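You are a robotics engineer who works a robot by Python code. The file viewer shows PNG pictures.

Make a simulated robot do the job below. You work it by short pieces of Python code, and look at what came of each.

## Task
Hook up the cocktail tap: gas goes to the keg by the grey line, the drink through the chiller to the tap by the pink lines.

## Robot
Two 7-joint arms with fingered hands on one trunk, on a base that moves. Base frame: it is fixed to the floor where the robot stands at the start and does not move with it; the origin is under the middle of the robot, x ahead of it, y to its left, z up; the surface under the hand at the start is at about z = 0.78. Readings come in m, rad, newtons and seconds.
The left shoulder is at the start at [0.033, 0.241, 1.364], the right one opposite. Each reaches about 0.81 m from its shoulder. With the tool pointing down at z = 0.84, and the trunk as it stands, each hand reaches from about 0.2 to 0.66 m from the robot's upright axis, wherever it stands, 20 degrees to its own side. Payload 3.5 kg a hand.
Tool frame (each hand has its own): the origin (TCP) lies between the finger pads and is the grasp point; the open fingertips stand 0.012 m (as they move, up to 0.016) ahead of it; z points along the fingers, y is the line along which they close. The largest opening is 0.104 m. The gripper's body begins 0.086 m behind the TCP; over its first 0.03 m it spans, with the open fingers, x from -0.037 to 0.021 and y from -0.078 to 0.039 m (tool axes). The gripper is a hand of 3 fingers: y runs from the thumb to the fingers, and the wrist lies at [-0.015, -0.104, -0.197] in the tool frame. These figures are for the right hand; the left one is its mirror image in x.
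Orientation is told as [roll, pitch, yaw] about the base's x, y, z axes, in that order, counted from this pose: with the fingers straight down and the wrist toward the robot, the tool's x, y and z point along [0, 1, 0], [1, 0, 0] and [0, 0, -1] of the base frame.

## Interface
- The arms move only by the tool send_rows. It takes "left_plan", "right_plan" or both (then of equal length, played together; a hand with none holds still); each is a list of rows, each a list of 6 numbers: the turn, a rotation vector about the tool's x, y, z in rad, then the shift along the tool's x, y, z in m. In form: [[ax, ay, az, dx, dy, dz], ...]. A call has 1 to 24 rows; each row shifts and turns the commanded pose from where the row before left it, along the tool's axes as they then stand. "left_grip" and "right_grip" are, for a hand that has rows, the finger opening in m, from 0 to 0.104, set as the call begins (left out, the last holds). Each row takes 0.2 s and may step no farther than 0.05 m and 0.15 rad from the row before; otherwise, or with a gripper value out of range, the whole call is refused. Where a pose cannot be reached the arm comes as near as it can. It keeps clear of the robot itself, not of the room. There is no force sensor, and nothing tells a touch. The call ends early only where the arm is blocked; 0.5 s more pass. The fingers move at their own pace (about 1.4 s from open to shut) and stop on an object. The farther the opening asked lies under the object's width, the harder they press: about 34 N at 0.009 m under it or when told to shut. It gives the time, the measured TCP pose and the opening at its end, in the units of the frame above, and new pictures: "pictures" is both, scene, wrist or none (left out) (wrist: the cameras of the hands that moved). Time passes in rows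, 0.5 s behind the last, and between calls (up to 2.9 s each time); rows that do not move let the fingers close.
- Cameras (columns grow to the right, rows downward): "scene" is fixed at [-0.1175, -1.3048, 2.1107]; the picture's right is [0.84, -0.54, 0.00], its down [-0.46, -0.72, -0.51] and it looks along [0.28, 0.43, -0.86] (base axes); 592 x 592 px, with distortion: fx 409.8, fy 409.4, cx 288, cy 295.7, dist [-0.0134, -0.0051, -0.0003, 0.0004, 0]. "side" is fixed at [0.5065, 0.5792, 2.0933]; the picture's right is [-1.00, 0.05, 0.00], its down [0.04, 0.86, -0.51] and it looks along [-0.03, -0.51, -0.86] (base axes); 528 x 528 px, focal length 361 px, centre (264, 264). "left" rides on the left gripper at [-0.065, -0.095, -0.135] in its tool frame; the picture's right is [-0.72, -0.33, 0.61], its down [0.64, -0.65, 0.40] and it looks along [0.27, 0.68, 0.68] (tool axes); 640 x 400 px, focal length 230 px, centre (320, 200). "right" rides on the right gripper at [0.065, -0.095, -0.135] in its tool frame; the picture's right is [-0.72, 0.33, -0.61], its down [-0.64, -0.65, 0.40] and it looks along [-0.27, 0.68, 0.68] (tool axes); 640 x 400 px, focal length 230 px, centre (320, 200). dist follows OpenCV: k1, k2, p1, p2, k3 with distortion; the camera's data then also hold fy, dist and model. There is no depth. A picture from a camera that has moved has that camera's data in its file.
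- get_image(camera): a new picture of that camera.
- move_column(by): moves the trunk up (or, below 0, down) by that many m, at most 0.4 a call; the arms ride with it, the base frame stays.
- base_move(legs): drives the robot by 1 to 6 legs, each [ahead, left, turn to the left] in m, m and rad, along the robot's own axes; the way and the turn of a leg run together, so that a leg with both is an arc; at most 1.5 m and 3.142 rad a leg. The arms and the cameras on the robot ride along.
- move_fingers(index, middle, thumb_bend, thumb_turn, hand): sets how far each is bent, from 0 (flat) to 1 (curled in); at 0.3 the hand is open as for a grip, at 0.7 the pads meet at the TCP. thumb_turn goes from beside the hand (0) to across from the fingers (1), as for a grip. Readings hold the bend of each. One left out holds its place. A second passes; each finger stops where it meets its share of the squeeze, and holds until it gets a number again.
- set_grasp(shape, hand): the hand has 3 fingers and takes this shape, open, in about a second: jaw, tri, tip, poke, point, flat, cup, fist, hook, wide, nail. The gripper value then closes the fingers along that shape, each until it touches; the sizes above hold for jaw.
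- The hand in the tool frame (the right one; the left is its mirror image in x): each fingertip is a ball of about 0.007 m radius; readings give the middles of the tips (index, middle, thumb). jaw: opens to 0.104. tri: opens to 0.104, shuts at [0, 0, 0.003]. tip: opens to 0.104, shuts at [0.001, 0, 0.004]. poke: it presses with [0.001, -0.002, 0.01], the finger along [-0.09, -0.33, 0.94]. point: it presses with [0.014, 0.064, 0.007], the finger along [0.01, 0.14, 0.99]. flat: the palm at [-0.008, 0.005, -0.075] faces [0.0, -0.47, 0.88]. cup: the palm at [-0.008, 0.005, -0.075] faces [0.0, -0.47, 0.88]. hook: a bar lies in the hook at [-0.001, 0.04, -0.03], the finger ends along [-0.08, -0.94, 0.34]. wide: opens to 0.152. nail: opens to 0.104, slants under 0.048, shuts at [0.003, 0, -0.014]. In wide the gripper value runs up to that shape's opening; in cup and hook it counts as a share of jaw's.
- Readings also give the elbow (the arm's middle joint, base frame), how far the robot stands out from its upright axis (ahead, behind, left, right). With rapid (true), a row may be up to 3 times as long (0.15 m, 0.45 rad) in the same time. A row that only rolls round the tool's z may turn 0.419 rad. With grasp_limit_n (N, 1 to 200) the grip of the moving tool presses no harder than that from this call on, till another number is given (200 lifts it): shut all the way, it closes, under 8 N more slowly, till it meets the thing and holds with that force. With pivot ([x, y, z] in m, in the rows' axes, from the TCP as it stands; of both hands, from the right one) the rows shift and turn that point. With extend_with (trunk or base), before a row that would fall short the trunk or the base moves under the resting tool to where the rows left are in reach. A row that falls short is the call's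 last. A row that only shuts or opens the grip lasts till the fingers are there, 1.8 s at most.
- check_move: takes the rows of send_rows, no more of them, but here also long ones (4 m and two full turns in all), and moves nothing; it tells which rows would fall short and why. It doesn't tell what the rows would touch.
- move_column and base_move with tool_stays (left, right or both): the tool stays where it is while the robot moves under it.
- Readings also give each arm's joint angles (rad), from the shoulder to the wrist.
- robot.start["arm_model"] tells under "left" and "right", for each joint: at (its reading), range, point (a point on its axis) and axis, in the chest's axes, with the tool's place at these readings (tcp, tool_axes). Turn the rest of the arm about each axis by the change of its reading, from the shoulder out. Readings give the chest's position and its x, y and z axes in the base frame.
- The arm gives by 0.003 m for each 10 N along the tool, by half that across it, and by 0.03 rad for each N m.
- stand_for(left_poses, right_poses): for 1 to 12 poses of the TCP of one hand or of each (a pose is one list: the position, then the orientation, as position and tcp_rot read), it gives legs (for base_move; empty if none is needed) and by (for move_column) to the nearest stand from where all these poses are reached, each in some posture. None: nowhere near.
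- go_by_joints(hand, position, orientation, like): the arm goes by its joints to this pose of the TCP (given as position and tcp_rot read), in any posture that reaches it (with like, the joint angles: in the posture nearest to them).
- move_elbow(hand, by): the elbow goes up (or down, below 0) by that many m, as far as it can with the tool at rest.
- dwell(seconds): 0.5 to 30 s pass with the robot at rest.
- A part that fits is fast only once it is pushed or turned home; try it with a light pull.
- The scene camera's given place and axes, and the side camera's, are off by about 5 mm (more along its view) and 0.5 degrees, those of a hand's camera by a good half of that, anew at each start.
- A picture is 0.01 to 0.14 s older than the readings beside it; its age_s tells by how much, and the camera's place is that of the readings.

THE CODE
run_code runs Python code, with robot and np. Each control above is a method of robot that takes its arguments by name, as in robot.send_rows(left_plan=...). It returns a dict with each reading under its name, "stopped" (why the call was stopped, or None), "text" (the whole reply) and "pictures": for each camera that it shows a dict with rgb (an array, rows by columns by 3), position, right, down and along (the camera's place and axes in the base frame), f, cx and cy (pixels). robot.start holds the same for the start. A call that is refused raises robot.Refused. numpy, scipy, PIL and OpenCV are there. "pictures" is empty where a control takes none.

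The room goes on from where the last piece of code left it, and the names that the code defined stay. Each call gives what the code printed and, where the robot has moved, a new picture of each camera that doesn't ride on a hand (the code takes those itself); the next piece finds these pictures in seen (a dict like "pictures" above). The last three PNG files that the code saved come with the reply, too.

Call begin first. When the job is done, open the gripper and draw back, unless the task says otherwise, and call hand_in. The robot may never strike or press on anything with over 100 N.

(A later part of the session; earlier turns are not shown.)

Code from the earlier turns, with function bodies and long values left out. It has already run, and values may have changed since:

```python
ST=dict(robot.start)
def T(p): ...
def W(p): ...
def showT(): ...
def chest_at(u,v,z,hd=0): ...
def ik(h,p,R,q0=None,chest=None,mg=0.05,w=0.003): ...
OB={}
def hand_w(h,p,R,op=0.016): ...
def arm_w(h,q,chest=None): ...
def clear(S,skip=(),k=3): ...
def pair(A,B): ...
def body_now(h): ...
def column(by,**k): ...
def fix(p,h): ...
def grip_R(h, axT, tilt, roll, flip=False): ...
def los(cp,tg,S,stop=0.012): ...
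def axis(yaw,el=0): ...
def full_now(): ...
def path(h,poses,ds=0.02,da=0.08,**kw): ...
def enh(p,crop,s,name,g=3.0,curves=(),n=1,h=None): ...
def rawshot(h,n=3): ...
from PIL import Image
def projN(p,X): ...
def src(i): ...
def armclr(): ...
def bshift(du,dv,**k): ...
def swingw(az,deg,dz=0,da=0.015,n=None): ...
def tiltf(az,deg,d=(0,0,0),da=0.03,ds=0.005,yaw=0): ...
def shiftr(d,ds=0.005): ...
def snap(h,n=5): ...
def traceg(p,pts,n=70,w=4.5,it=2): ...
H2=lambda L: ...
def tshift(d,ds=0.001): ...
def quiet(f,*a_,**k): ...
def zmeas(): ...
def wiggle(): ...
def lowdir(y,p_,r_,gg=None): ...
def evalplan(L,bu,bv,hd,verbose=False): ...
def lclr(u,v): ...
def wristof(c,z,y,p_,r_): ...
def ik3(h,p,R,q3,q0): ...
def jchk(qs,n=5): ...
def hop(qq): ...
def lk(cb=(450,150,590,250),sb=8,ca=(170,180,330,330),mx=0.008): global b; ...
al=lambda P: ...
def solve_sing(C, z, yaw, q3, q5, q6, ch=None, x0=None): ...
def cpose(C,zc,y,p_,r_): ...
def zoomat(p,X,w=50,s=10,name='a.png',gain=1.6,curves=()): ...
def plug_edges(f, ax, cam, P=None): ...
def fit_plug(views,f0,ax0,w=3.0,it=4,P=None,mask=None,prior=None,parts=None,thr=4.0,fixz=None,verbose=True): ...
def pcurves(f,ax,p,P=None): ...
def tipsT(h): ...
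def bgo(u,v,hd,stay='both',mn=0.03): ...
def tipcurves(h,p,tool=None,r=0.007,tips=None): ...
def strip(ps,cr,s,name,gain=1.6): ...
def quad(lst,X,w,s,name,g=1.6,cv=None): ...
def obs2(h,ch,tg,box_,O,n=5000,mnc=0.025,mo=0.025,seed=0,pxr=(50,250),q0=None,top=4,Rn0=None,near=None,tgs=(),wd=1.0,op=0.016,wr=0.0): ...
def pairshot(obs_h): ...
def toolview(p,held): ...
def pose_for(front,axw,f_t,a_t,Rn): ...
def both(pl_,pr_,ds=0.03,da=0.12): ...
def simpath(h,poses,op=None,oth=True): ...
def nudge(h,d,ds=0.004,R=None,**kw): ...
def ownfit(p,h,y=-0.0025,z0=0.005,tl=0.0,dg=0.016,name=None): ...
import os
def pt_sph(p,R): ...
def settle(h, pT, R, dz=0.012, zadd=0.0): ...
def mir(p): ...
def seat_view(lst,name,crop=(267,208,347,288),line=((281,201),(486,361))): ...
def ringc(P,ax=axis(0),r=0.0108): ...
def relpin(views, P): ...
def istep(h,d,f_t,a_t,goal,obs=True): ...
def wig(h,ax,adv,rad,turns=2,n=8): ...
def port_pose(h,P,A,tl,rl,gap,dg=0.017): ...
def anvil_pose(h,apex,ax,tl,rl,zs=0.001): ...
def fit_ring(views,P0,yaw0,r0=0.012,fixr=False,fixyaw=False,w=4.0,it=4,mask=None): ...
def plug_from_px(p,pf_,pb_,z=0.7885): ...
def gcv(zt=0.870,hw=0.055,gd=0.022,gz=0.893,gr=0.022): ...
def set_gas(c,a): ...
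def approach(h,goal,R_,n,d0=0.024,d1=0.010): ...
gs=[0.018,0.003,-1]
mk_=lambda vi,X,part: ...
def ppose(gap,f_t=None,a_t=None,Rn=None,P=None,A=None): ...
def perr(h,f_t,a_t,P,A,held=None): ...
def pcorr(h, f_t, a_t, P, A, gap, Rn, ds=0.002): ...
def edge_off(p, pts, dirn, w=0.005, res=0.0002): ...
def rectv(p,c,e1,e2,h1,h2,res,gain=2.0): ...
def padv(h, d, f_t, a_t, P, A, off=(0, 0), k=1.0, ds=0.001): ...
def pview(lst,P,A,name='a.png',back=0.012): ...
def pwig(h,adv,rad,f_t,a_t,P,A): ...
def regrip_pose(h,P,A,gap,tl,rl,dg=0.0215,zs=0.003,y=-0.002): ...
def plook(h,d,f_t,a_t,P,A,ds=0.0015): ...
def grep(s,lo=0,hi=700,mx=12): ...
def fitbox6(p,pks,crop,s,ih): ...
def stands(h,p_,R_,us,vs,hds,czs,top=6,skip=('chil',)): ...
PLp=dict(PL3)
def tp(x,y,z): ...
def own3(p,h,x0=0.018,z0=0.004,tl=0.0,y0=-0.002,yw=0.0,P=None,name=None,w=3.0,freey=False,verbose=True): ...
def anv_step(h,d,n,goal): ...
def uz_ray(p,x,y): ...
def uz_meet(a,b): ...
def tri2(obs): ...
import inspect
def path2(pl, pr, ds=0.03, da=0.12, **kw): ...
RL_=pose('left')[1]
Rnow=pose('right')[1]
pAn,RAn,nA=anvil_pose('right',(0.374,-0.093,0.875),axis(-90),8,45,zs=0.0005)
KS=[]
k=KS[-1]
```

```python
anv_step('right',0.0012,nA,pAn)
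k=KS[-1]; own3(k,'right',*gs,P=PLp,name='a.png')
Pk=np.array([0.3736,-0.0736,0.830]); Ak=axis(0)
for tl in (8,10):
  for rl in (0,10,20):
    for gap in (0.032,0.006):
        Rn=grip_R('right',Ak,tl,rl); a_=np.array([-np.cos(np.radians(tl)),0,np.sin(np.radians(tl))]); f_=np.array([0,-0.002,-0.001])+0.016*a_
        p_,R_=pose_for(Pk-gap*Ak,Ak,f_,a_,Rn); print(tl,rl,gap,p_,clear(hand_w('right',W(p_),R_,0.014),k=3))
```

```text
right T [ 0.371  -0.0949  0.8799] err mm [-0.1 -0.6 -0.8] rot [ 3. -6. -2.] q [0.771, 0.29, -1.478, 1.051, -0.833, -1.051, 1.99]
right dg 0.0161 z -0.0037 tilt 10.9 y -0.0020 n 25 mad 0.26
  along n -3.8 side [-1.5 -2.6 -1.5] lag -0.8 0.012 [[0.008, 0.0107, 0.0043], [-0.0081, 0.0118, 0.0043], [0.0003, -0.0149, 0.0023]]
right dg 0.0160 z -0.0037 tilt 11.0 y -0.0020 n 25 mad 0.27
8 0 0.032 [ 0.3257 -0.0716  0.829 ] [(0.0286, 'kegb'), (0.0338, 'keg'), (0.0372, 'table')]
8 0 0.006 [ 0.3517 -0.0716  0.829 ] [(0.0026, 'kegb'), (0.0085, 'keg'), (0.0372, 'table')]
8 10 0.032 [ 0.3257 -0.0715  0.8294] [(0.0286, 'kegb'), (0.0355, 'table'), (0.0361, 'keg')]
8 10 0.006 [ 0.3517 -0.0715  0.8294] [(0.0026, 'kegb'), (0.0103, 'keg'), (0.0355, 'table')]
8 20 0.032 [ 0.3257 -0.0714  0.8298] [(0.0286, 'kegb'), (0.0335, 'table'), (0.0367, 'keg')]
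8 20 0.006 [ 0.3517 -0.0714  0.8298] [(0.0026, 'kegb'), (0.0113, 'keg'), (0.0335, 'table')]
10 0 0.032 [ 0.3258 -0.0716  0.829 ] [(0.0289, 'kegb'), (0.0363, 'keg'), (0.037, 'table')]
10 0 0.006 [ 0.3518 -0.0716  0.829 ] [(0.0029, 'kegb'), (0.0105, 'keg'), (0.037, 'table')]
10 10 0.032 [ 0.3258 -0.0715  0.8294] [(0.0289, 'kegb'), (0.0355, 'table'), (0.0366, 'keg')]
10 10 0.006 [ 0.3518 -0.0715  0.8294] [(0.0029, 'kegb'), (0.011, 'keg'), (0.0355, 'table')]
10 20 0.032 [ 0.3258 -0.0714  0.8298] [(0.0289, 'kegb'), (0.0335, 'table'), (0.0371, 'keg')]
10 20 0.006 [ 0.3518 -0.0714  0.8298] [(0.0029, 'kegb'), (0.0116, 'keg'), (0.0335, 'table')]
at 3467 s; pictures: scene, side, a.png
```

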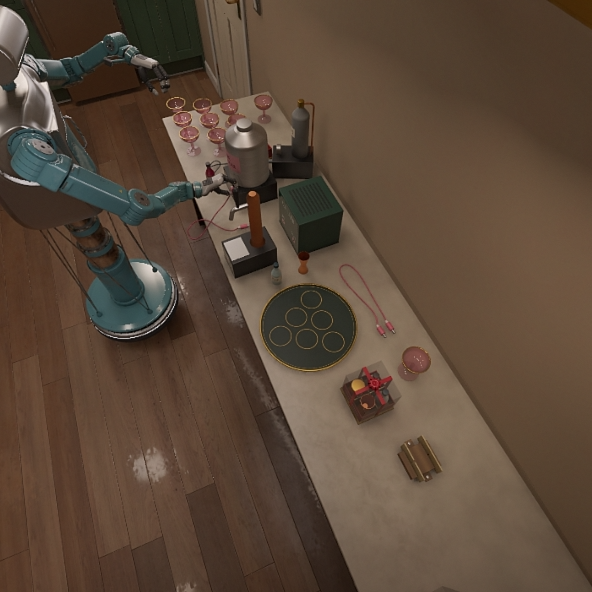

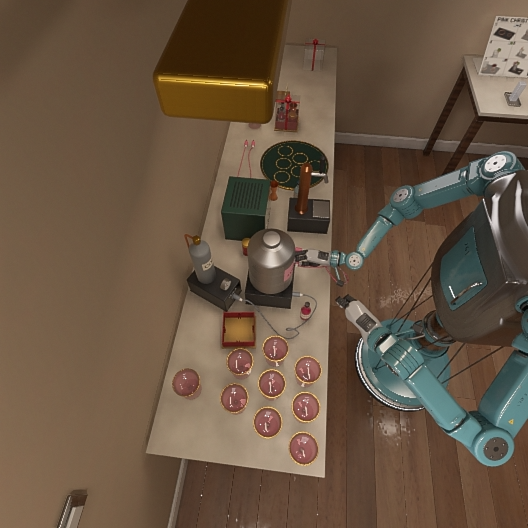

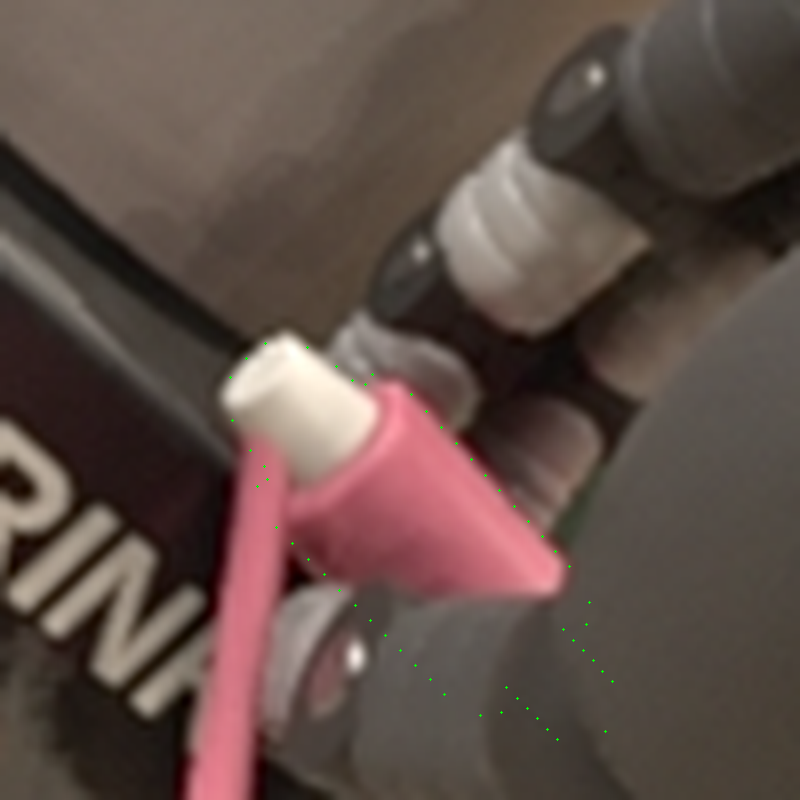

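```python
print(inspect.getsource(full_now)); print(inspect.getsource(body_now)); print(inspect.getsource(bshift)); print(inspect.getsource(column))
tl=11; a_=np.array([-np.cos(np.radians(tl)),0,np.sin(np.radians(tl))]); f_=np.array([0,-0.002,-0.0037])+0.016*a_
Rn=grip_R('right',Ak,tl,12); pI,RI=pose_for(Pk-0.02*Ak,Ak,f_,a_,Rn)
for (u_,v_,hd_,cz) in [(-0.10,0.09,0,1.30),(-0.15,0.04,0,1.30),(-0.15,0.09,0,1.30),(-0.2,0.04,0,1.26),(-0.12,0.04,-10,1.30)]:
    ch=chest_at(u_,v_,cz,hd_); q,e=ik('right',W(pI),RI,[1.1,0.77,-1.43,1.07,-0.37,1.04,1.18],ch,mg=0.15)
    print((u_,v_,hd_,cz),q.round(2),round(e,4),clear(arm_w('right',q,ch),k=2),clear(hand_w('right',W(pI),RI,0.014),k=4))
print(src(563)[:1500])
```

```text
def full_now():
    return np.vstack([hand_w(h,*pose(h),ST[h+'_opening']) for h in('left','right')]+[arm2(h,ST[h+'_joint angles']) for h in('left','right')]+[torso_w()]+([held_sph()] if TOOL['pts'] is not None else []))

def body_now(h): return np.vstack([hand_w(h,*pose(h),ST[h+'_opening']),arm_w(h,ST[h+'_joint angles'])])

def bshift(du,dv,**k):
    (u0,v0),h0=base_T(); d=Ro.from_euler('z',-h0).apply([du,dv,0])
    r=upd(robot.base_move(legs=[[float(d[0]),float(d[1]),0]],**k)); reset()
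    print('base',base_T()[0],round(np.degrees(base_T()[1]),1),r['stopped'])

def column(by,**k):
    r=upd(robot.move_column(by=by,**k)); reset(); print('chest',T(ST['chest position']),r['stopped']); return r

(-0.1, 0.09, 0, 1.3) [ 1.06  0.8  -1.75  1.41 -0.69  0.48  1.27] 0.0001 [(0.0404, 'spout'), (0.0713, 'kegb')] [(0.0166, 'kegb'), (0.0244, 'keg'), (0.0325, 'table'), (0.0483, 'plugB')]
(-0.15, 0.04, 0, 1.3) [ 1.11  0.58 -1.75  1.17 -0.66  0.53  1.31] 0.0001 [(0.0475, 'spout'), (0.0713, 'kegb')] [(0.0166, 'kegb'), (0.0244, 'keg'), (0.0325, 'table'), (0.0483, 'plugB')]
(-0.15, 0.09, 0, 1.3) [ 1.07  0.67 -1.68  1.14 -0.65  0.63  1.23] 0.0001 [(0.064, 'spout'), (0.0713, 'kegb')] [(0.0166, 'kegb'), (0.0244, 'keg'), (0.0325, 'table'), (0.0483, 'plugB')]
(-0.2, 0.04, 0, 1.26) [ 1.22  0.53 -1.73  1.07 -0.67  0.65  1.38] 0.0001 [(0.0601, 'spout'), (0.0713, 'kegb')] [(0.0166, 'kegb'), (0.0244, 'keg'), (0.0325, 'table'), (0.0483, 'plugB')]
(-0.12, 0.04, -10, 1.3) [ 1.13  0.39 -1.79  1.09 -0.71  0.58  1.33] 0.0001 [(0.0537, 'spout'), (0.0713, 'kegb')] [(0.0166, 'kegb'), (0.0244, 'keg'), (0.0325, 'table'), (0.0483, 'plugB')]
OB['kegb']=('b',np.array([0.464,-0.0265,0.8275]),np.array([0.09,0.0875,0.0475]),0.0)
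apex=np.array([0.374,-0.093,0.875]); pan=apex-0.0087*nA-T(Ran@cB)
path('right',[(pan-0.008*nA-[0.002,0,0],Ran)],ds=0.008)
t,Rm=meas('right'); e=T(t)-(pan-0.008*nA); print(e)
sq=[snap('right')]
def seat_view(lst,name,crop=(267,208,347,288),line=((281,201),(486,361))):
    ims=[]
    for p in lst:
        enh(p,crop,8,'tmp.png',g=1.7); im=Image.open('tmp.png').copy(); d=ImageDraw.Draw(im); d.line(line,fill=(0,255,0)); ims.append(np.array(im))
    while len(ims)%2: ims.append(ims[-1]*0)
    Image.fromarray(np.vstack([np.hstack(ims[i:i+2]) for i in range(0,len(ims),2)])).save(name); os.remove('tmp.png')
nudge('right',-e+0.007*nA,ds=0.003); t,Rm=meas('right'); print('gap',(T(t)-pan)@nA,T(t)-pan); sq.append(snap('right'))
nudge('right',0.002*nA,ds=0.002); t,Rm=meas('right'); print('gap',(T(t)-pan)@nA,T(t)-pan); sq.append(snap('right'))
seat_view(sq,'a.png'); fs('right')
at 3467 s; pictures: none, as the robot has not moved
```

```python
ch=chest_at(-0.15,0.09,1.30,0)
qI,e=ik('right',W(pI),RI,[1.07,0.67,-1.68,1.14,-0.65,0.63,1.23],ch,mg=0.15)
pI2,RI2=pose_for(Pk-0.032*Ak,Ak,f_,a_,Rn); pI3,RI3=pose_for(Pk-0.006*Ak,Ak,f_,a_,Rn)
O=np.vstack([hand_w('right',W(pI),RI,0.014),hand_w('right',W(pI2),RI2,0.014),arm_w('right',qI,ch)])
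print({k:OB[k] for k in ('plugB','bottle')})
res=obs2('left',ch,Pk-0.008*Ak,[(0.24,0.36),(-0.03,0.12),(0.84,1.0)],O,n=9000,mnc=0.018,mo=0.02,top=6,op=0.016,tgs=[Pk-0.02*Ak,Pk])
```

```text
{'plugB': ('b', array([0.352 , 0.0225, 0.83  ]), array([0.022, 0.009, 0.009]), 0.0), 'bottle': ('c', array([0.312 , 0.086 , 0.8375]), 0.02, 0.057499999999999996)}
[2890, 19, 0, 0, 0]
at 3467 s; pictures: none, as the robot has not moved
```

```python
res=obs2('left',ch,Pk-0.008*Ak,[(0.15,0.36),(-0.06,0.2),(0.82,1.05)],O,n=16000,mnc=0.018,mo=0.02,top=6,op=0.016,tgs=[Pk-0.02*Ak],pxr=(0,290))
grep('obs2(')
```

```text
0.178 cam [ 0.196 -0.023  0.853] tcp [0.3424 0.0061 0.9493] [ 77. -54. -67.] [573. 175.] [ 0.23 -0.28 -0.8   0.91  0.69  1.   -1.46] (0.0242, 'keg')
0.187 cam [ 0.184 -0.033  0.851] tcp [ 0.3198 -0.0383  0.9655] [ 90. -63. -99.] [597. 343.] [ 0.32 -0.23 -0.93  0.8   0.49  1.09 -1.02] (0.0478, 'keg')
0.187 cam [ 0.184 -0.052  0.869] tcp [ 0.3307 -0.0384  0.9671] [ 77. -59. -76.] [593. 308.] [ 0.82 -0.23 -2.05  0.9  -1.14 -1.55  1.68] (0.0365, 'keg')
0.187 cam [ 0.196 -0.033  0.899] tcp [0.3553 0.0402 0.9264] [-32. -66.  30.] [605. 338.] [ 0.72 -0.12 -1.83  0.91 -1.06 -1.63  2.36] (0.0194, 'bottle')
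0.189 cam [ 0.183 -0.058  0.879] tcp [0.3386 0.0001 0.9424] [ 53. -56. -42.] [551. 220.] [ 0.76 -0.22 -1.88  0.95 -0.98 -1.6   1.58] (0.0248, 'keg')
0.193 cam [ 0.187 -0.055  0.901] tcp [0.34   0.0344 0.9141] [ 42. -38. -21.] [501. 129.] [ 0.73 -0.19 -1.64  1.09 -0.75 -1.6   1.29] (0.0191, 'bottle')
[9470, 2339, 88, 6, 0]
645 628 625 624 621 619 618 611 607 606 580 537
at 3467 s; pictures: none, as the robot has not moved
```

```python
res=obs2('left',ch,Pk-0.008*Ak,[(0.28,0.378),(-0.04,0.22),(0.92,1.12)],O,n=20000,mnc=0.016,mo=0.02,top=8,op=0.016,tgs=[Pk-0.016*Ak],pxr=(0,290))
```

```text
0.23 cam [0.353 0.05  1.024] tcp [0.389  0.0956 0.8561] [-10.  20.   6.] [568. 171.] [ 0.87 -0.01 -0.89  0.96  0.45 -1.24  0.91] (0.0203, 'bottle')
0.246 cam [0.361 0.067 1.032] tcp [0.428  0.1124 0.8736] [-4. 14. -9.] [606. 131.] [ 0.97 -0.02 -0.93  0.83  0.52 -1.12  0.57] (0.0311, 'kegb')
0.253 cam [0.368 0.065 1.042] tcp [0.3731 0.1142 0.8714] [-7. 30.  8.] [563. 140.] [ 0.96  0.01 -0.91  0.89  0.64 -1.38  0.86] (0.0181, 'bottle')
0.259 cam [0.344 0.033 1.065] tcp [0.3779 0.0972 0.9032] [-2. 21.  5.] [536. 150.] [ 0.96 -0.01 -0.96  1.06  0.49 -1.46  0.9 ] (0.0244, 'bottle')
0.26 cam [0.344 0.048 1.058] tcp [0.4084 0.0925 0.8993] [-7. 13. -4.] [547. 176.] [ 0.91  0.02 -0.9   1.07  0.44 -1.26  0.76] (0.0177, 'keg')
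0.263 cam [0.358 0.083 1.04 ] tcp [0.4506 0.102  0.8899] [-11.   4. -13.] [604. 183.] [ 0.9   0.03 -0.82  0.95  0.51 -0.97  0.49] (0.0251, 'keg')
0.265 cam [0.361 0.081 1.045] tcp [0.3932 0.1233 0.8755] [ -7.  26. -11.] [534.  95.] [ 1.02 -0.01 -0.94  0.77  0.73 -1.27  0.47] (0.0397, 'kegb')
0.265 cam [0.344 0.029 1.073] tcp [0.3403 0.113  0.9166] [ 4. 22. 31.] [605. 176.] [ 0.89  0.01 -0.94  1.25  0.38 -1.77  1.35] (0.0166, 'bottle')
[9061, 2231, 367, 8, 0]
at 3467 s; pictures: none, as the robot has not moved
```

```python
resK=res
pW,RW=pose_for(Pk-0.06*Ak+[0,0,0.04],Ak,f_,a_,Rn)
E,c,po=simpath('right',[(pAn+0.03*nA,RAn),((0.30,-0.085,0.93),RAn),((0.295,-0.075,0.92),RW)],op=0.014)
assert E<0.002 and c>0.004
path('right',[(pAn+0.015*nA,RAn)],ds=0.006)
k=rawshot('right',3); own3(k,'right',*gs,P=PLp)
path('right',[((0.30,-0.085,0.93),RAn),((0.295,-0.075,0.92),RW)],ds=0.03,da=0.14)
k=rawshot('right',3); own3(k,'right',*gs,P=PLp)
bgo(-0.15,0.09,1,stay='right')
k=rawshot('right',3); own3(k,'right',*gs,P=PLp,name='a.png'); print(ST['right_opening'],ST['right_fingertips']); showT()
```

```text
sim right ikerr 0.0000 [(0.0151, 'h:kegb'), (0.0155, 'h:keg'), (0.0485, 'h:kegn'), (0.1262, 'a:table')] other 0.297 q [ 0.76  0.38 -1.47  1.29 -0.78 -1.14  1.87]
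sim right ikerr 0.0000 [(0.0445, 'h:keg'), (0.054, 'h:kegb'), (0.0775, 'h:kegn'), (0.1575, 'a:table')] other 0.279 q [ 0.71  0.47 -1.47  1.57 -0.77 -1.3   1.75]
sim right ikerr 0.0000 [(0.0617, 'h:keg'), (0.0736, 'h:kegb'), (0.0801, 'a:spout'), (0.0947, 'h:kegn')] other 0.297 q [ 1.27  0.57 -1.76  1.1  -0.65  0.67  1.42]
right T [ 0.3592 -0.0922  0.8951] err mm [0.5 0.7 1.2] rot [ 1. -3. -1.] q [0.763, 0.34, -1.464, 1.187, -0.805, -1.101, 1.915]
right dg 0.0162 z -0.0037 tilt 12.2 y -0.0020 n 26 mad 0.22
right T [ 0.2946 -0.0746  0.9199] err mm [-0.4  0.4 -0.1] rot [ 5. -2. -3.] q [1.269, 0.567, -1.777, 1.093, -0.616, 0.66, 1.4]
right dg 0.0167 z -0.0040 tilt 12.6 y -0.0020 n 27 mad 0.20
[(0.2789, 'table'), 'right', array([ 1.29,  0.91, -1.88,  1.61, -0.71,  0.46,  1.44]), np.float64(0.0001), (0.0613, 'spout')]
base [-0.1428  0.0877] 1.3 None
right dg 0.0169 z -0.0038 tilt 12.4 y -0.0020 n 27 mad 0.24
0.0119 [[0.008, 0.0107, 0.0043], [-0.0081, 0.0118, 0.0043], [0.0003, -0.0149, 0.0023]]
left T [0.3139 0.2691 1.1686] rpy [-21.3 -25.5 -33.3] open 0.0292 q [0.552, 0.871, -0.297, 2.046, 1.443, -0.979, 0.056] elb [0.0006 0.5587 1.1587]
right T [ 0.2936 -0.076   0.9189] rpy [-11.1 -12.1  90. ] open 0.0119 q [1.251, 0.922, -1.838, 1.6, -0.757, 0.476, 1.473] elb [ 0.0913 -0.3701  1.2406]
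base (array([-0.1428,  0.0877]), 0.02300000000000002) chest [-0.1281  0.0894  1.3222] t 3475.0
at 3475 s; pictures: scene, side, a.png
```

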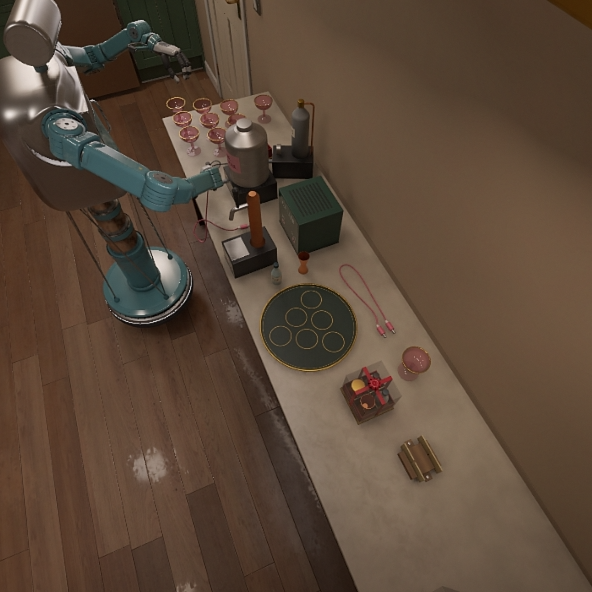

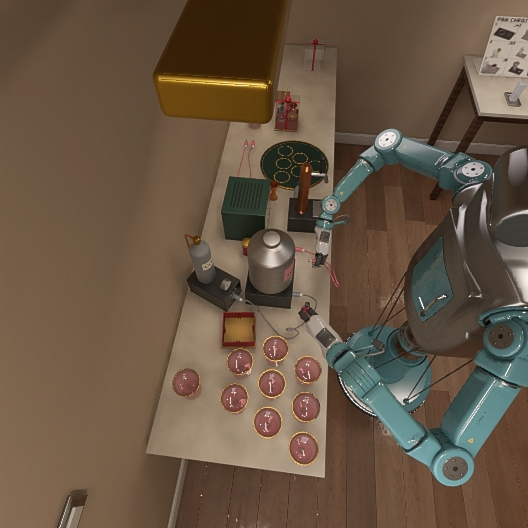

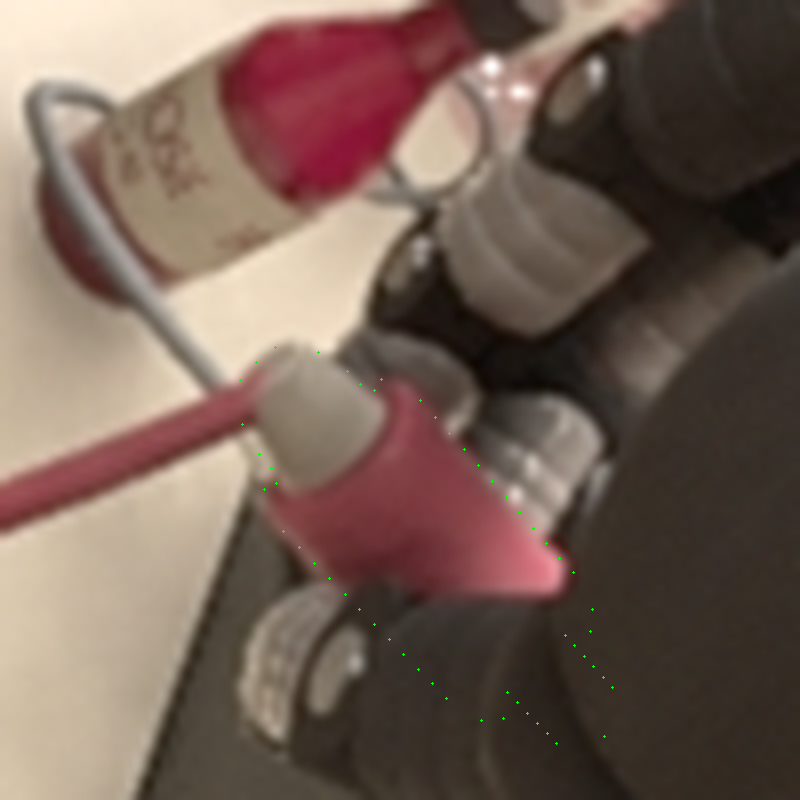

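```python
ch=(np.array(ST['chest position']),np.array(ST['chest axes']).T)
pO,RO,qO=resK[3]
print(simpath('left',[(pO+[-0.04,0.06,0.14],RO),(pO+[0,0.01,0.05],RO),(pO,RO)],op=0.028))
fP,aP=own3(k,'right',*gs,P=PLp)
qO2,e=ik('left',W(pO),RO,qO,ch); OL=np.vstack([hand_w('left',W(pO),RO,0.028),arm_w('left',qO2,ch)])
camO=pO+T(RO@[-0.065,-0.095,-0.135]); print(camO)
for fr in [(0.335,-0.06,0.93),(0.33,-0.06,0.96),(0.32,-0.05,0.93),(0.33,-0.06,0.90)]:
  for rl in (-10,12,40):
    p_,R_=pose_for(np.array(fr),Ak,fP,aP,grip_R('right',Ak,12,rl)); q,e=ik('right',W(p_),R_,ST['right_joint angles'],ch)
    S=np.vstack([hand_w('right',W(p_),R_,0.014),arm_w('right',q,ch)]); print(fr,rl,round(e,4),clear(S)[0],'pair %.3f'%pair(S,OL),'los %.4f'%los(W(camO),W(np.array(fr)+[0.007,0,0]),S,0.008),'d %.3f'%np.linalg.norm(camO-fr))
```

```text
sim left ikerr 0.0000 [(0.0993, 'h:keg'), (0.1308, 'h:kegn'), (0.1407, 'h:g1'), (0.1633, 'a:keg')] other 0.202 q [ 1.02  0.21 -0.9   1.55  0.67 -1.82  0.98]
sim left ikerr 0.0000 [(0.038, 'h:keg'), (0.0611, 'a:keg'), (0.0611, 'h:bottle'), (0.0635, 'h:kegn')] other 0.124 q [ 1.02  0.   -1.    1.07  0.57 -1.5   0.9 ]
sim left ikerr 0.0000 [(0.0204, 'h:bottle'), (0.026, 'h:keg'), (0.0284, 'h:kegb'), (0.0444, 'a:keg')] other 0.089 q [ 0.98 -0.06 -1.03  0.9   0.53 -1.34  0.88]
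(np.float64(3.6131479021995725e-05), 0.0204, 0.08863311730852479)
right dg 0.0169 z -0.0038 tilt 12.4 y -0.0020 n 27 mad 0.28
[0.3438 0.0331 1.0651]
(0.335, -0.06, 0.93) -10 0.0003 (0.0423, 'keg') pair 0.040 los 0.0127 d 0.164
(0.335, -0.06, 0.93) 12 0.0 (0.0424, 'keg') pair 0.062 los 0.0080 d 0.164
(0.335, -0.06, 0.93) 40 0.0001 (0.0422, 'spout') pair 0.088 los 0.0046 d 0.164
(0.33, -0.06, 0.96) -10 0.0002 (0.0473, 'keg') pair 0.025 los 0.0130 d 0.141
(0.33, -0.06, 0.96) 12 0.0 (0.0474, 'keg') pair 0.051 los 0.0082 d 0.141
(0.33, -0.06, 0.96) 40 0.0001 (0.0404, 'spout') pair 0.068 los 0.0054 d 0.141
(0.32, -0.05, 0.93) -10 0.0002 (0.0572, 'keg') pair 0.039 los 0.0145 d 0.160
(0.32, -0.05, 0.93) 12 0.0 (0.0572, 'keg') pair 0.059 los 0.0121 d 0.160
(0.32, -0.05, 0.93) 40 0.0001 (0.0533, 'spout') pair 0.085 los 0.0074 d 0.160
(0.33, -0.06, 0.9) -10 0.0003 (0.0441, 'kegb') pair 0.060 los 0.0119 d 0.190
(0.33, -0.06, 0.9) 12 0.0 (0.0466, 'kegb') pair 0.081 los 0.0101 d 0.190
(0.33, -0.06, 0.9) 40 0.0001 (0.0478, 'spout') pair 0.112 los 0.0058 d 0.190
at 3475 s; pictures: none, as the robot has not moved
```

```python
path('left',[(pO+[-0.04,0.06,0.14],RO),(pO+[0,0.01,0.05],RO),(pO+[0,0.003,0.004],RO)],ds=0.03,da=0.14)
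CS=[]
for rl in (45,-10,15):
    p_,R_=pose_for(np.array([0.325,-0.06,0.955]),Ak,fP,aP,grip_R('right',Ak,12,rl))
    E,c,po=simpath('right',[(p_,R_)],op=0.014); assert E<0.002 and c>0.02 and po>0.02
    path('right',[(p_,R_)],ds=0.03,da=0.14); o=pairshot('left'); CS.append(o); own3(o['own'],'right',*gs,P=PLp)
fP,aP=own3(CS[-1]['own'],'right',*gs,P=PLp)
TV=[toolview(o,o['held']) for o in CS]
ims=[]
for tv in TV:
    q,_=projN(tv,np.array([W(fP)])); x,y=q[0]; cr=(int(x)-35,int(y)-35,int(x)+35,int(y)+35)
    enh(tv,cr,8,'tmp.png',g=1.5,curves=pcurves(fP,aP,tv,PLp)); ims.append(np.array(Image.open('tmp.png')))
os.remove('tmp.png'); Image.fromarray(np.hstack(ims)).save('a.png'); Image.fromarray(CS[-1]['rgb']).save('b.png')
```

```text
left T [0.3778 0.1019 0.9075] err mm [-0.2  1.7  0.3] rot [-3.  1. -6.] q [1.002, -0.023, -1.084, 0.937, 0.595, -1.344, 0.906]
sim right ikerr 0.0001 [(0.0389, 'a:spout'), (0.0533, 'h:keg'), (0.0538, 'h:spout'), (0.0721, 'a:tower')] other 0.082 q [ 0.8   0.85 -1.32  1.27 -0.18  0.94  0.87]
right T [ 0.3102 -0.0555  0.9558] err mm [1.3 0.5 2. ] rot [-0.  2. -3.] q [0.799, 0.841, -1.304, 1.262, -0.195, 0.937, 0.883]
184 left [0.3446 0.0404 1.0714]
right dg 0.0171 z -0.0048 tilt 10.4 y -0.0020 n 27 mad 0.27
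sim right ikerr 0.0001 [(0.0446, 'a:spout'), (0.0518, 'h:keg'), (0.0657, 'a:keg'), (0.0664, 'h:spout')] other 0.036 q [ 1.9   0.5  -2.56  1.76 -1.1   0.2   2.26]
right T [ 0.3113 -0.0591  0.9518] err mm [ 2.3 -0.4  0.8] rot [ 1. -4. -3.] q [1.822, 0.583, -2.423, 1.749, -1.328, 0.314, 2.419]
185 left [0.3445 0.0404 1.0715]
right dg 0.0158 z -0.0046 tilt 12.8 y -0.0020 n 28 mad 0.38
sim right ikerr 0.0001 [(0.0509, 'h:keg'), (0.0599, 'a:spout'), (0.0774, 'a:keg'), (0.0839, 'h:kegn')] other 0.049 q [ 1.26  0.92 -1.76  1.64 -0.79  0.49  1.55]
right T [ 0.3115 -0.0587  0.9531] err mm [ 2.6 -1.6  1.2] rot [-1.  5.  1.] q [1.253, 0.918, -1.747, 1.621, -0.794, 0.504, 1.546]
186 left [0.3446 0.0407 1.0712]
right dg 0.0160 z -0.0050 tilt 14.3 y -0.0020 n 27 mad 0.25
right dg 0.0165 z -0.0048 tilt 15.6 y -0.0020 n 27 mad 0.22
Traceback (most recent call last):
  File "code724", line 13, in <module>
    os.remove('tmp.png'); Image.fromarray(np.hstack(ims)).save('a.png'); Image.fromarray(CS[-1]['rgb']).save('b.png')
                                                                         ~~~~~~~~~~~~~~~^^^^^^^^^^^^^^^
TypeError: Cannot handle this data type: (1, 1, 3), <f8
at 3485 s; pictures: scene, side, a.png
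```

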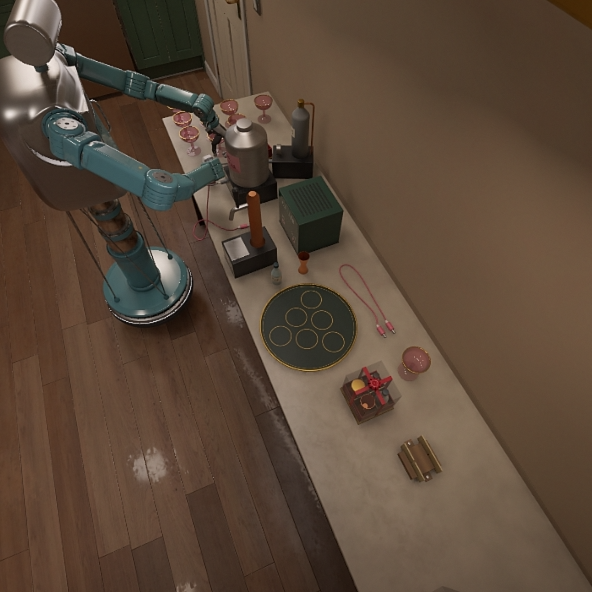

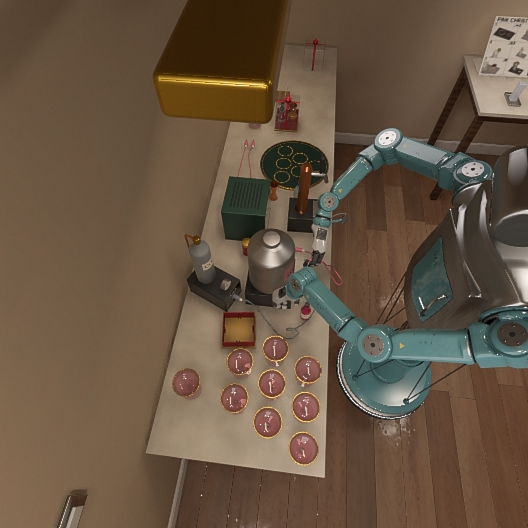

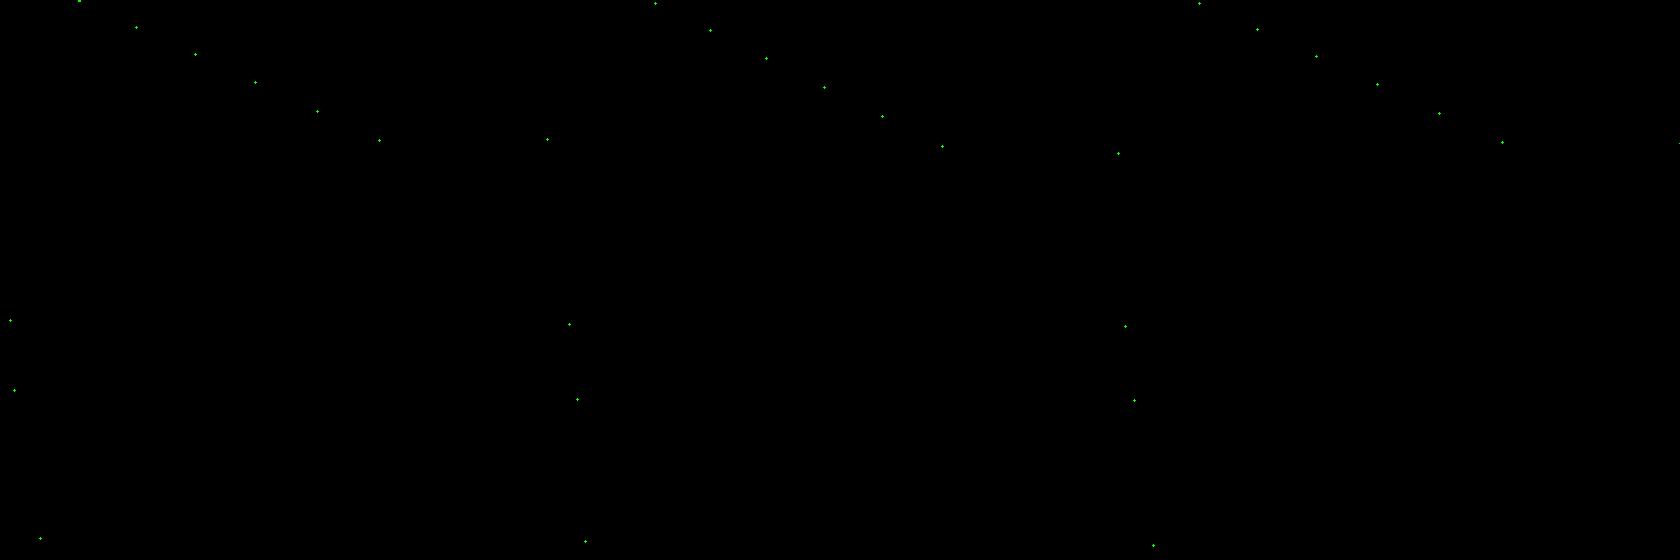

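```python
Image.fromarray(CS[-1]['rgb'].astype(np.uint8)).resize((1280,800)).save('b.png')
for fr in [(0.325,-0.06,0.955),(0.33,-0.06,0.90),(0.33,-0.05,0.88),(0.34,-0.0736,0.83),Pk]:
    print(fr,projN(CS[-1],np.array([W(np.array(fr))]))[0])
for tv in TV: print(projN(tv,np.array([W(fP)]))[0])
```

```text
(0.325, -0.06, 0.955) [[780.834 124.401]]
(0.33, -0.06, 0.9) [[625.9441 165.8285]]
(0.33, -0.05, 0.88) [[582.399 185.46 ]]
(0.34, -0.0736, 0.83) [[566.8013 171.7964]]
[ 0.3736 -0.0736  0.83  ] [[532.7065 141.3883]]
[[773.5564 123.1297]]
[[772.0457 119.9026]]
[[779.531  117.5864]]
at 3485 s; pictures: b.png
```

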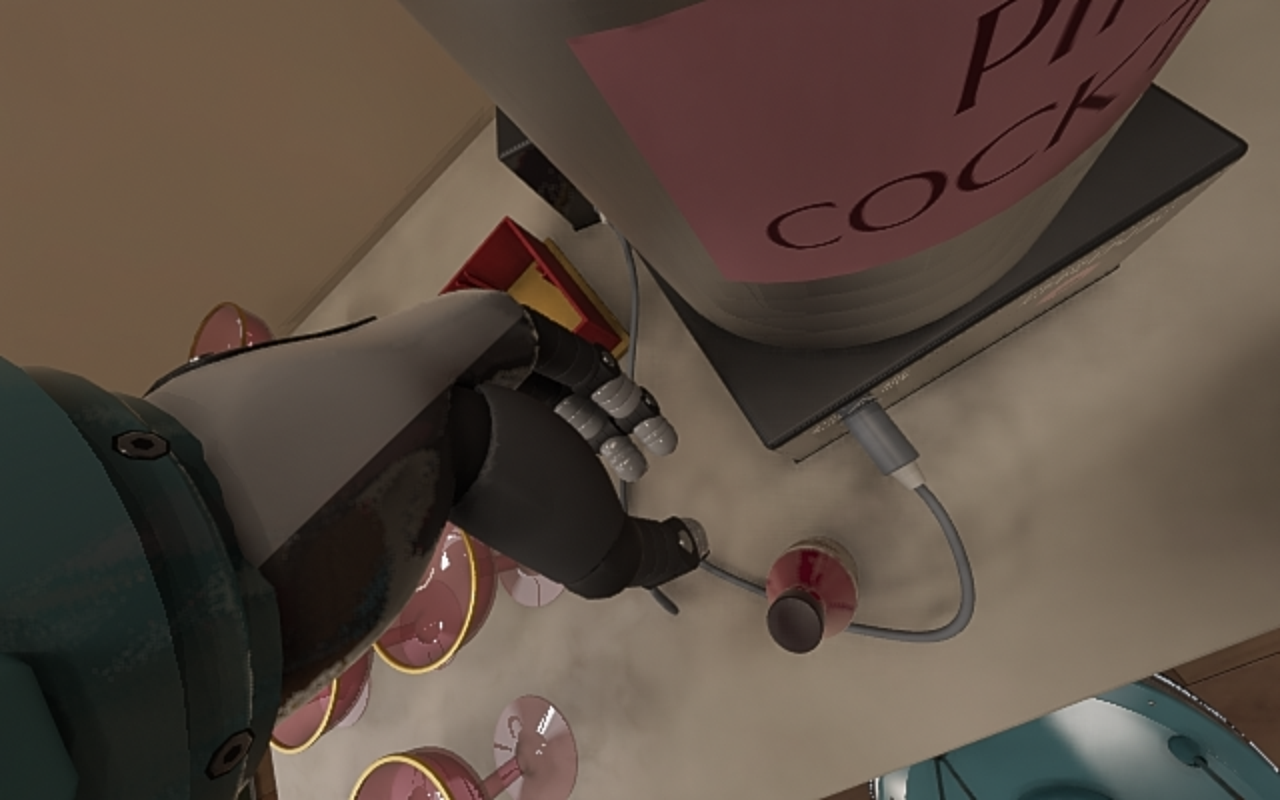

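```python
ims=[]
for o in [k]+[c['own'] for c in CS]:
    f_,a_=own3(o,'right',0.0165,-0.004,12.5,P=PLp); tv=toolview(o,o['tc'])
    enh(tv,(280,210,340,270),8,'tmp.png',g=1.7,curves=pcurves(fP,aP,tv,PLp)); ims.append(np.array(Image.open('tmp.png')))
os.remove('tmp.png'); Image.fromarray(np.vstack([np.hstack(ims[:2]),np.hstack(ims[2:])])).save('a.png'); print(ST['right_opening'],ST['right_fingertips'])
```

```text
right dg 0.0169 z -0.0038 tilt 12.4 y -0.0020 n 27 mad 0.24
right dg 0.0170 z -0.0047 tilt 11.2 y -0.0020 n 26 mad 0.21
right dg 0.0158 z -0.0046 tilt 12.8 y -0.0020 n 28 mad 0.38
right dg 0.0162 z -0.0049 tilt 14.7 y -0.0020 n 27 mad 0.24
0.0115 [[0.0081, 0.01, 0.0036], [-0.0081, 0.0118, 0.0043], [0.0, -0.014, 0.0031]]
at 3485 s; pictures: a.png
```

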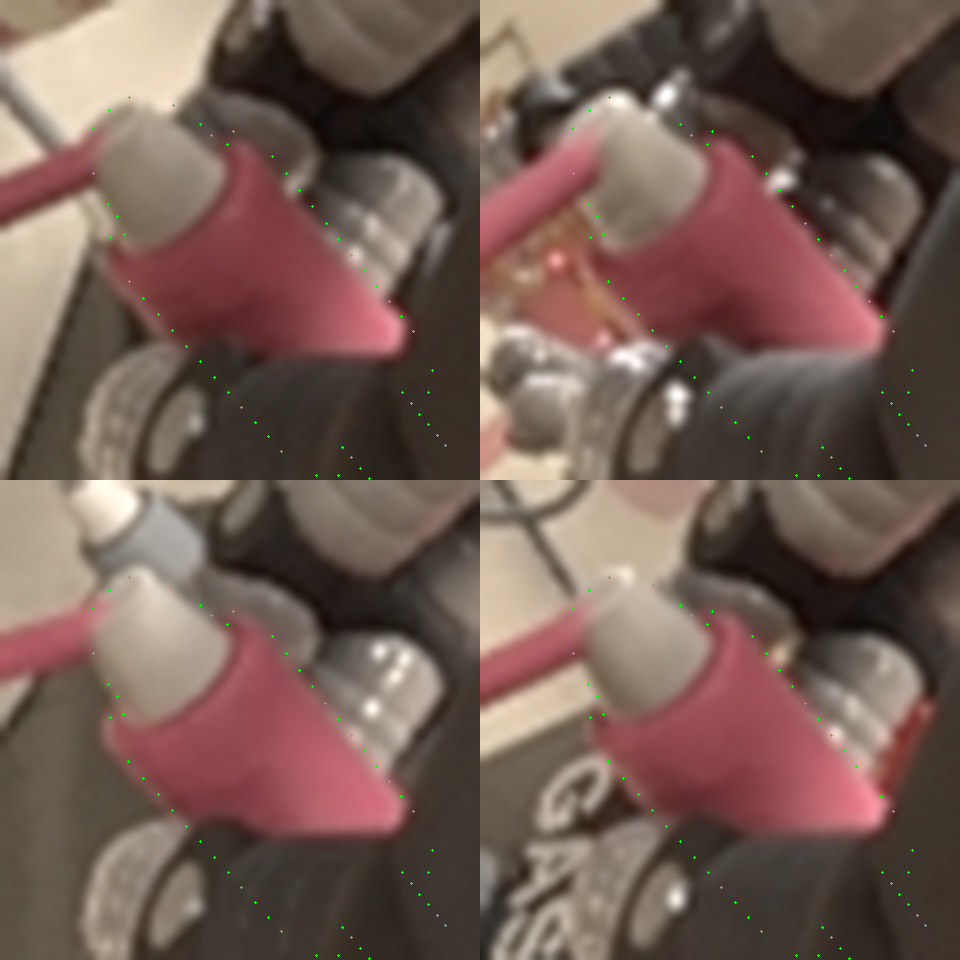

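```python
ims=[]
for o in [k]+[c['own'] for c in CS]+[CS[-1]]:
    q=projN(o,np.array([W(Pk)]))[0][0]; print(q, T(o['position']))
    x,y=q; cr=(int(x)-25,int(y)-25,int(x)+25,int(y)+25)
    enh(o,cr,8,'tmp.png',g=1.5,curves=[ringc(Pk,0)] if False else None); ims.append(np.array(Image.open('tmp.png')))
os.remove('tmp.png'); Image.fromarray(np.hstack(ims)).save('a.png'); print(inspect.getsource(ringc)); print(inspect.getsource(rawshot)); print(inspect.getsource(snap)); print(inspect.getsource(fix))
```

```text
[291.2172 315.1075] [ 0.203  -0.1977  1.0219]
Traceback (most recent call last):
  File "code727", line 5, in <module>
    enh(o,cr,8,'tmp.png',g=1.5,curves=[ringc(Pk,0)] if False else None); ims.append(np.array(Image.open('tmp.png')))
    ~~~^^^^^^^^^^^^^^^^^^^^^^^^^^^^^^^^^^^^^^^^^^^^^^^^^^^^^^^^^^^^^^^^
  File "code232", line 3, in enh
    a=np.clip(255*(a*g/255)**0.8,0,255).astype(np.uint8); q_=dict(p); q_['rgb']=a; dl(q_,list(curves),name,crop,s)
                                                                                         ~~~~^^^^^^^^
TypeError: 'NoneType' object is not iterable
at 3485 s; pictures: none, as the robot has not moved
```

```python
ims=[]
for o in [k]+[c['own'] for c in CS]+[CS[-1]]:
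    q=projN(o,np.array([W(Pk)]))[0][0]; print(q, T(o['position']))
    x,y=q; cr=(int(x)-25,int(y)-25,int(x)+25,int(y)+25)
    enh(o,cr,8,'tmp.png',g=1.5); ims.append(np.array(Image.open('tmp.png')))
os.remove('tmp.png'); Image.fromarray(np.hstack(ims)).save('a.png')
```

```text
[291.2172 315.1075] [ 0.203  -0.1977  1.0219]
[242.8006 409.9679] [ 0.2156 -0.2107  0.9726]
[269.1016 287.4721] [ 0.2163 -0.1325  1.089 ]
[249.942  334.7382] [ 0.2168 -0.1833  1.0469]
[532.7065 141.3883] [0.3446 0.0407 1.0712]
at 3485 s; pictures: a.png
```

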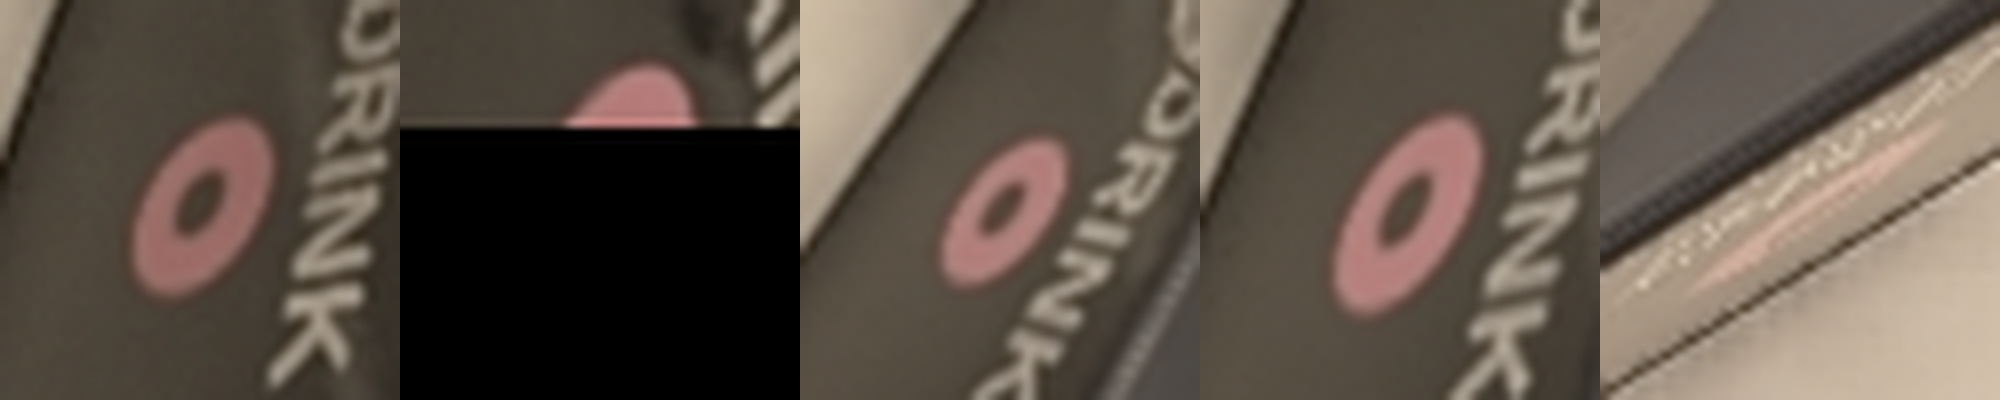

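```python
RV=[k,CS[1]['own'],CS[2]['own']]
fit_ring(RV,Pk,0,fixr=True,fixyaw=True)
fit_ring(RV+[CS[-1]],Pk,0,fixr=True,fixyaw=True)
CS=[]
for rl in (45,-5,15):
    p_,R_=pose_for(np.array([0.335,-0.06,0.88]),Ak,fP,aP,grip_R('right',Ak,13,rl))
    E,c,po=simpath('right',[(p_,R_)],op=0.014); assert E<0.002 and c>0.015 and po>0.02
    path('right',[(p_,R_)],ds=0.03,da=0.14); o=pairshot('left'); CS.append(o); own3(o['own'],'right',*gs,P=PLp)
fP,aP=own3(CS[-1]['own'],'right',*gs,P=PLp)
TV=[toolview(o,o['held']) for o in CS]
def showfit(TV,f_,a_,name='a.png',r=35,s=8,P=PLp):
    ims=[]
    for tv in TV:
        q,_=projN(tv,np.array([W(f_)])); x,y=q[0]; cr=(int(x)-r,int(y)-r,int(x)+r,int(y)+r)
        enh(tv,cr,s,'tmp.png',g=1.5,curves=pcurves(f_,a_,tv,P)); ims.append(np.array(Image.open('tmp.png')))
    os.remove('tmp.png'); Image.fromarray(np.hstack(ims)).save(name)
showfit(TV,fP,aP,r=40)
```

```text
ring [ 0.3737 -0.0736  0.8294] yaw 0.0 r 0.0120 n 180 mad 0.16
ring [ 0.3732 -0.0738  0.83  ] yaw 0.0 r 0.0120 n 227 mad 0.17
sim right ikerr 0.0001 [(0.0371, 'h:kegb'), (0.0401, 'a:tapb'), (0.0425, 'h:keg'), (0.0434, 'h:tapb')] other 0.087 q [ 0.69  0.62 -1.2   0.86 -0.25  1.11  0.72]
right T [ 0.3217 -0.0559  0.8778] err mm [ 1.8 -0.6 -0.3] rot [6. 2. 0.] q [0.691, 0.606, -1.196, 0.834, -0.251, 1.124, 0.723]
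187 left [0.3447 0.0406 1.0713]
right dg 0.0161 z -0.0054 tilt 13.7 y -0.0020 n 26 mad 0.12
sim right ikerr 0.0001 [(0.0345, 'h:kegb'), (0.0405, 'h:keg'), (0.054, 'h:plugB'), (0.0565, 'a:spout')] other 0.087 q [ 1.61  0.54 -2.45  1.56 -0.75  0.1   1.72]
right T [ 0.3212 -0.0581  0.8756] err mm [1.4 0.3 0.4] rot [-1.  2.  3.] q [1.564, 0.571, -2.377, 1.545, -1.012, 0.154, 1.936]
188 left [0.3446 0.0405 1.0712]
right dg 0.0171 z -0.0046 tilt 16.9 y -0.0020 n 26 mad 0.40
sim right ikerr 0.0001 [(0.0345, 'h:kegb'), (0.0414, 'h:keg'), (0.0574, 'h:plugB'), (0.0697, 'a:spout')] other 0.096 q [ 1.03  0.8  -1.66  1.4  -0.66  0.47  1.23]
right T [ 0.3202 -0.0584  0.8774] err mm [ 0.3 -1.5  1.4] rot [-3.  1.  0.] q [1.012, 0.805, -1.618, 1.395, -0.716, 0.485, 1.264]
189 left [0.3447 0.0406 1.0713]
right dg 0.0163 z -0.0054 tilt 16.4 y -0.0020 n 27 mad 0.23
right dg 0.0163 z -0.0054 tilt 16.4 y -0.0020 n 27 mad 0.24
at 3491 s; pictures: scene, side, a.png
```

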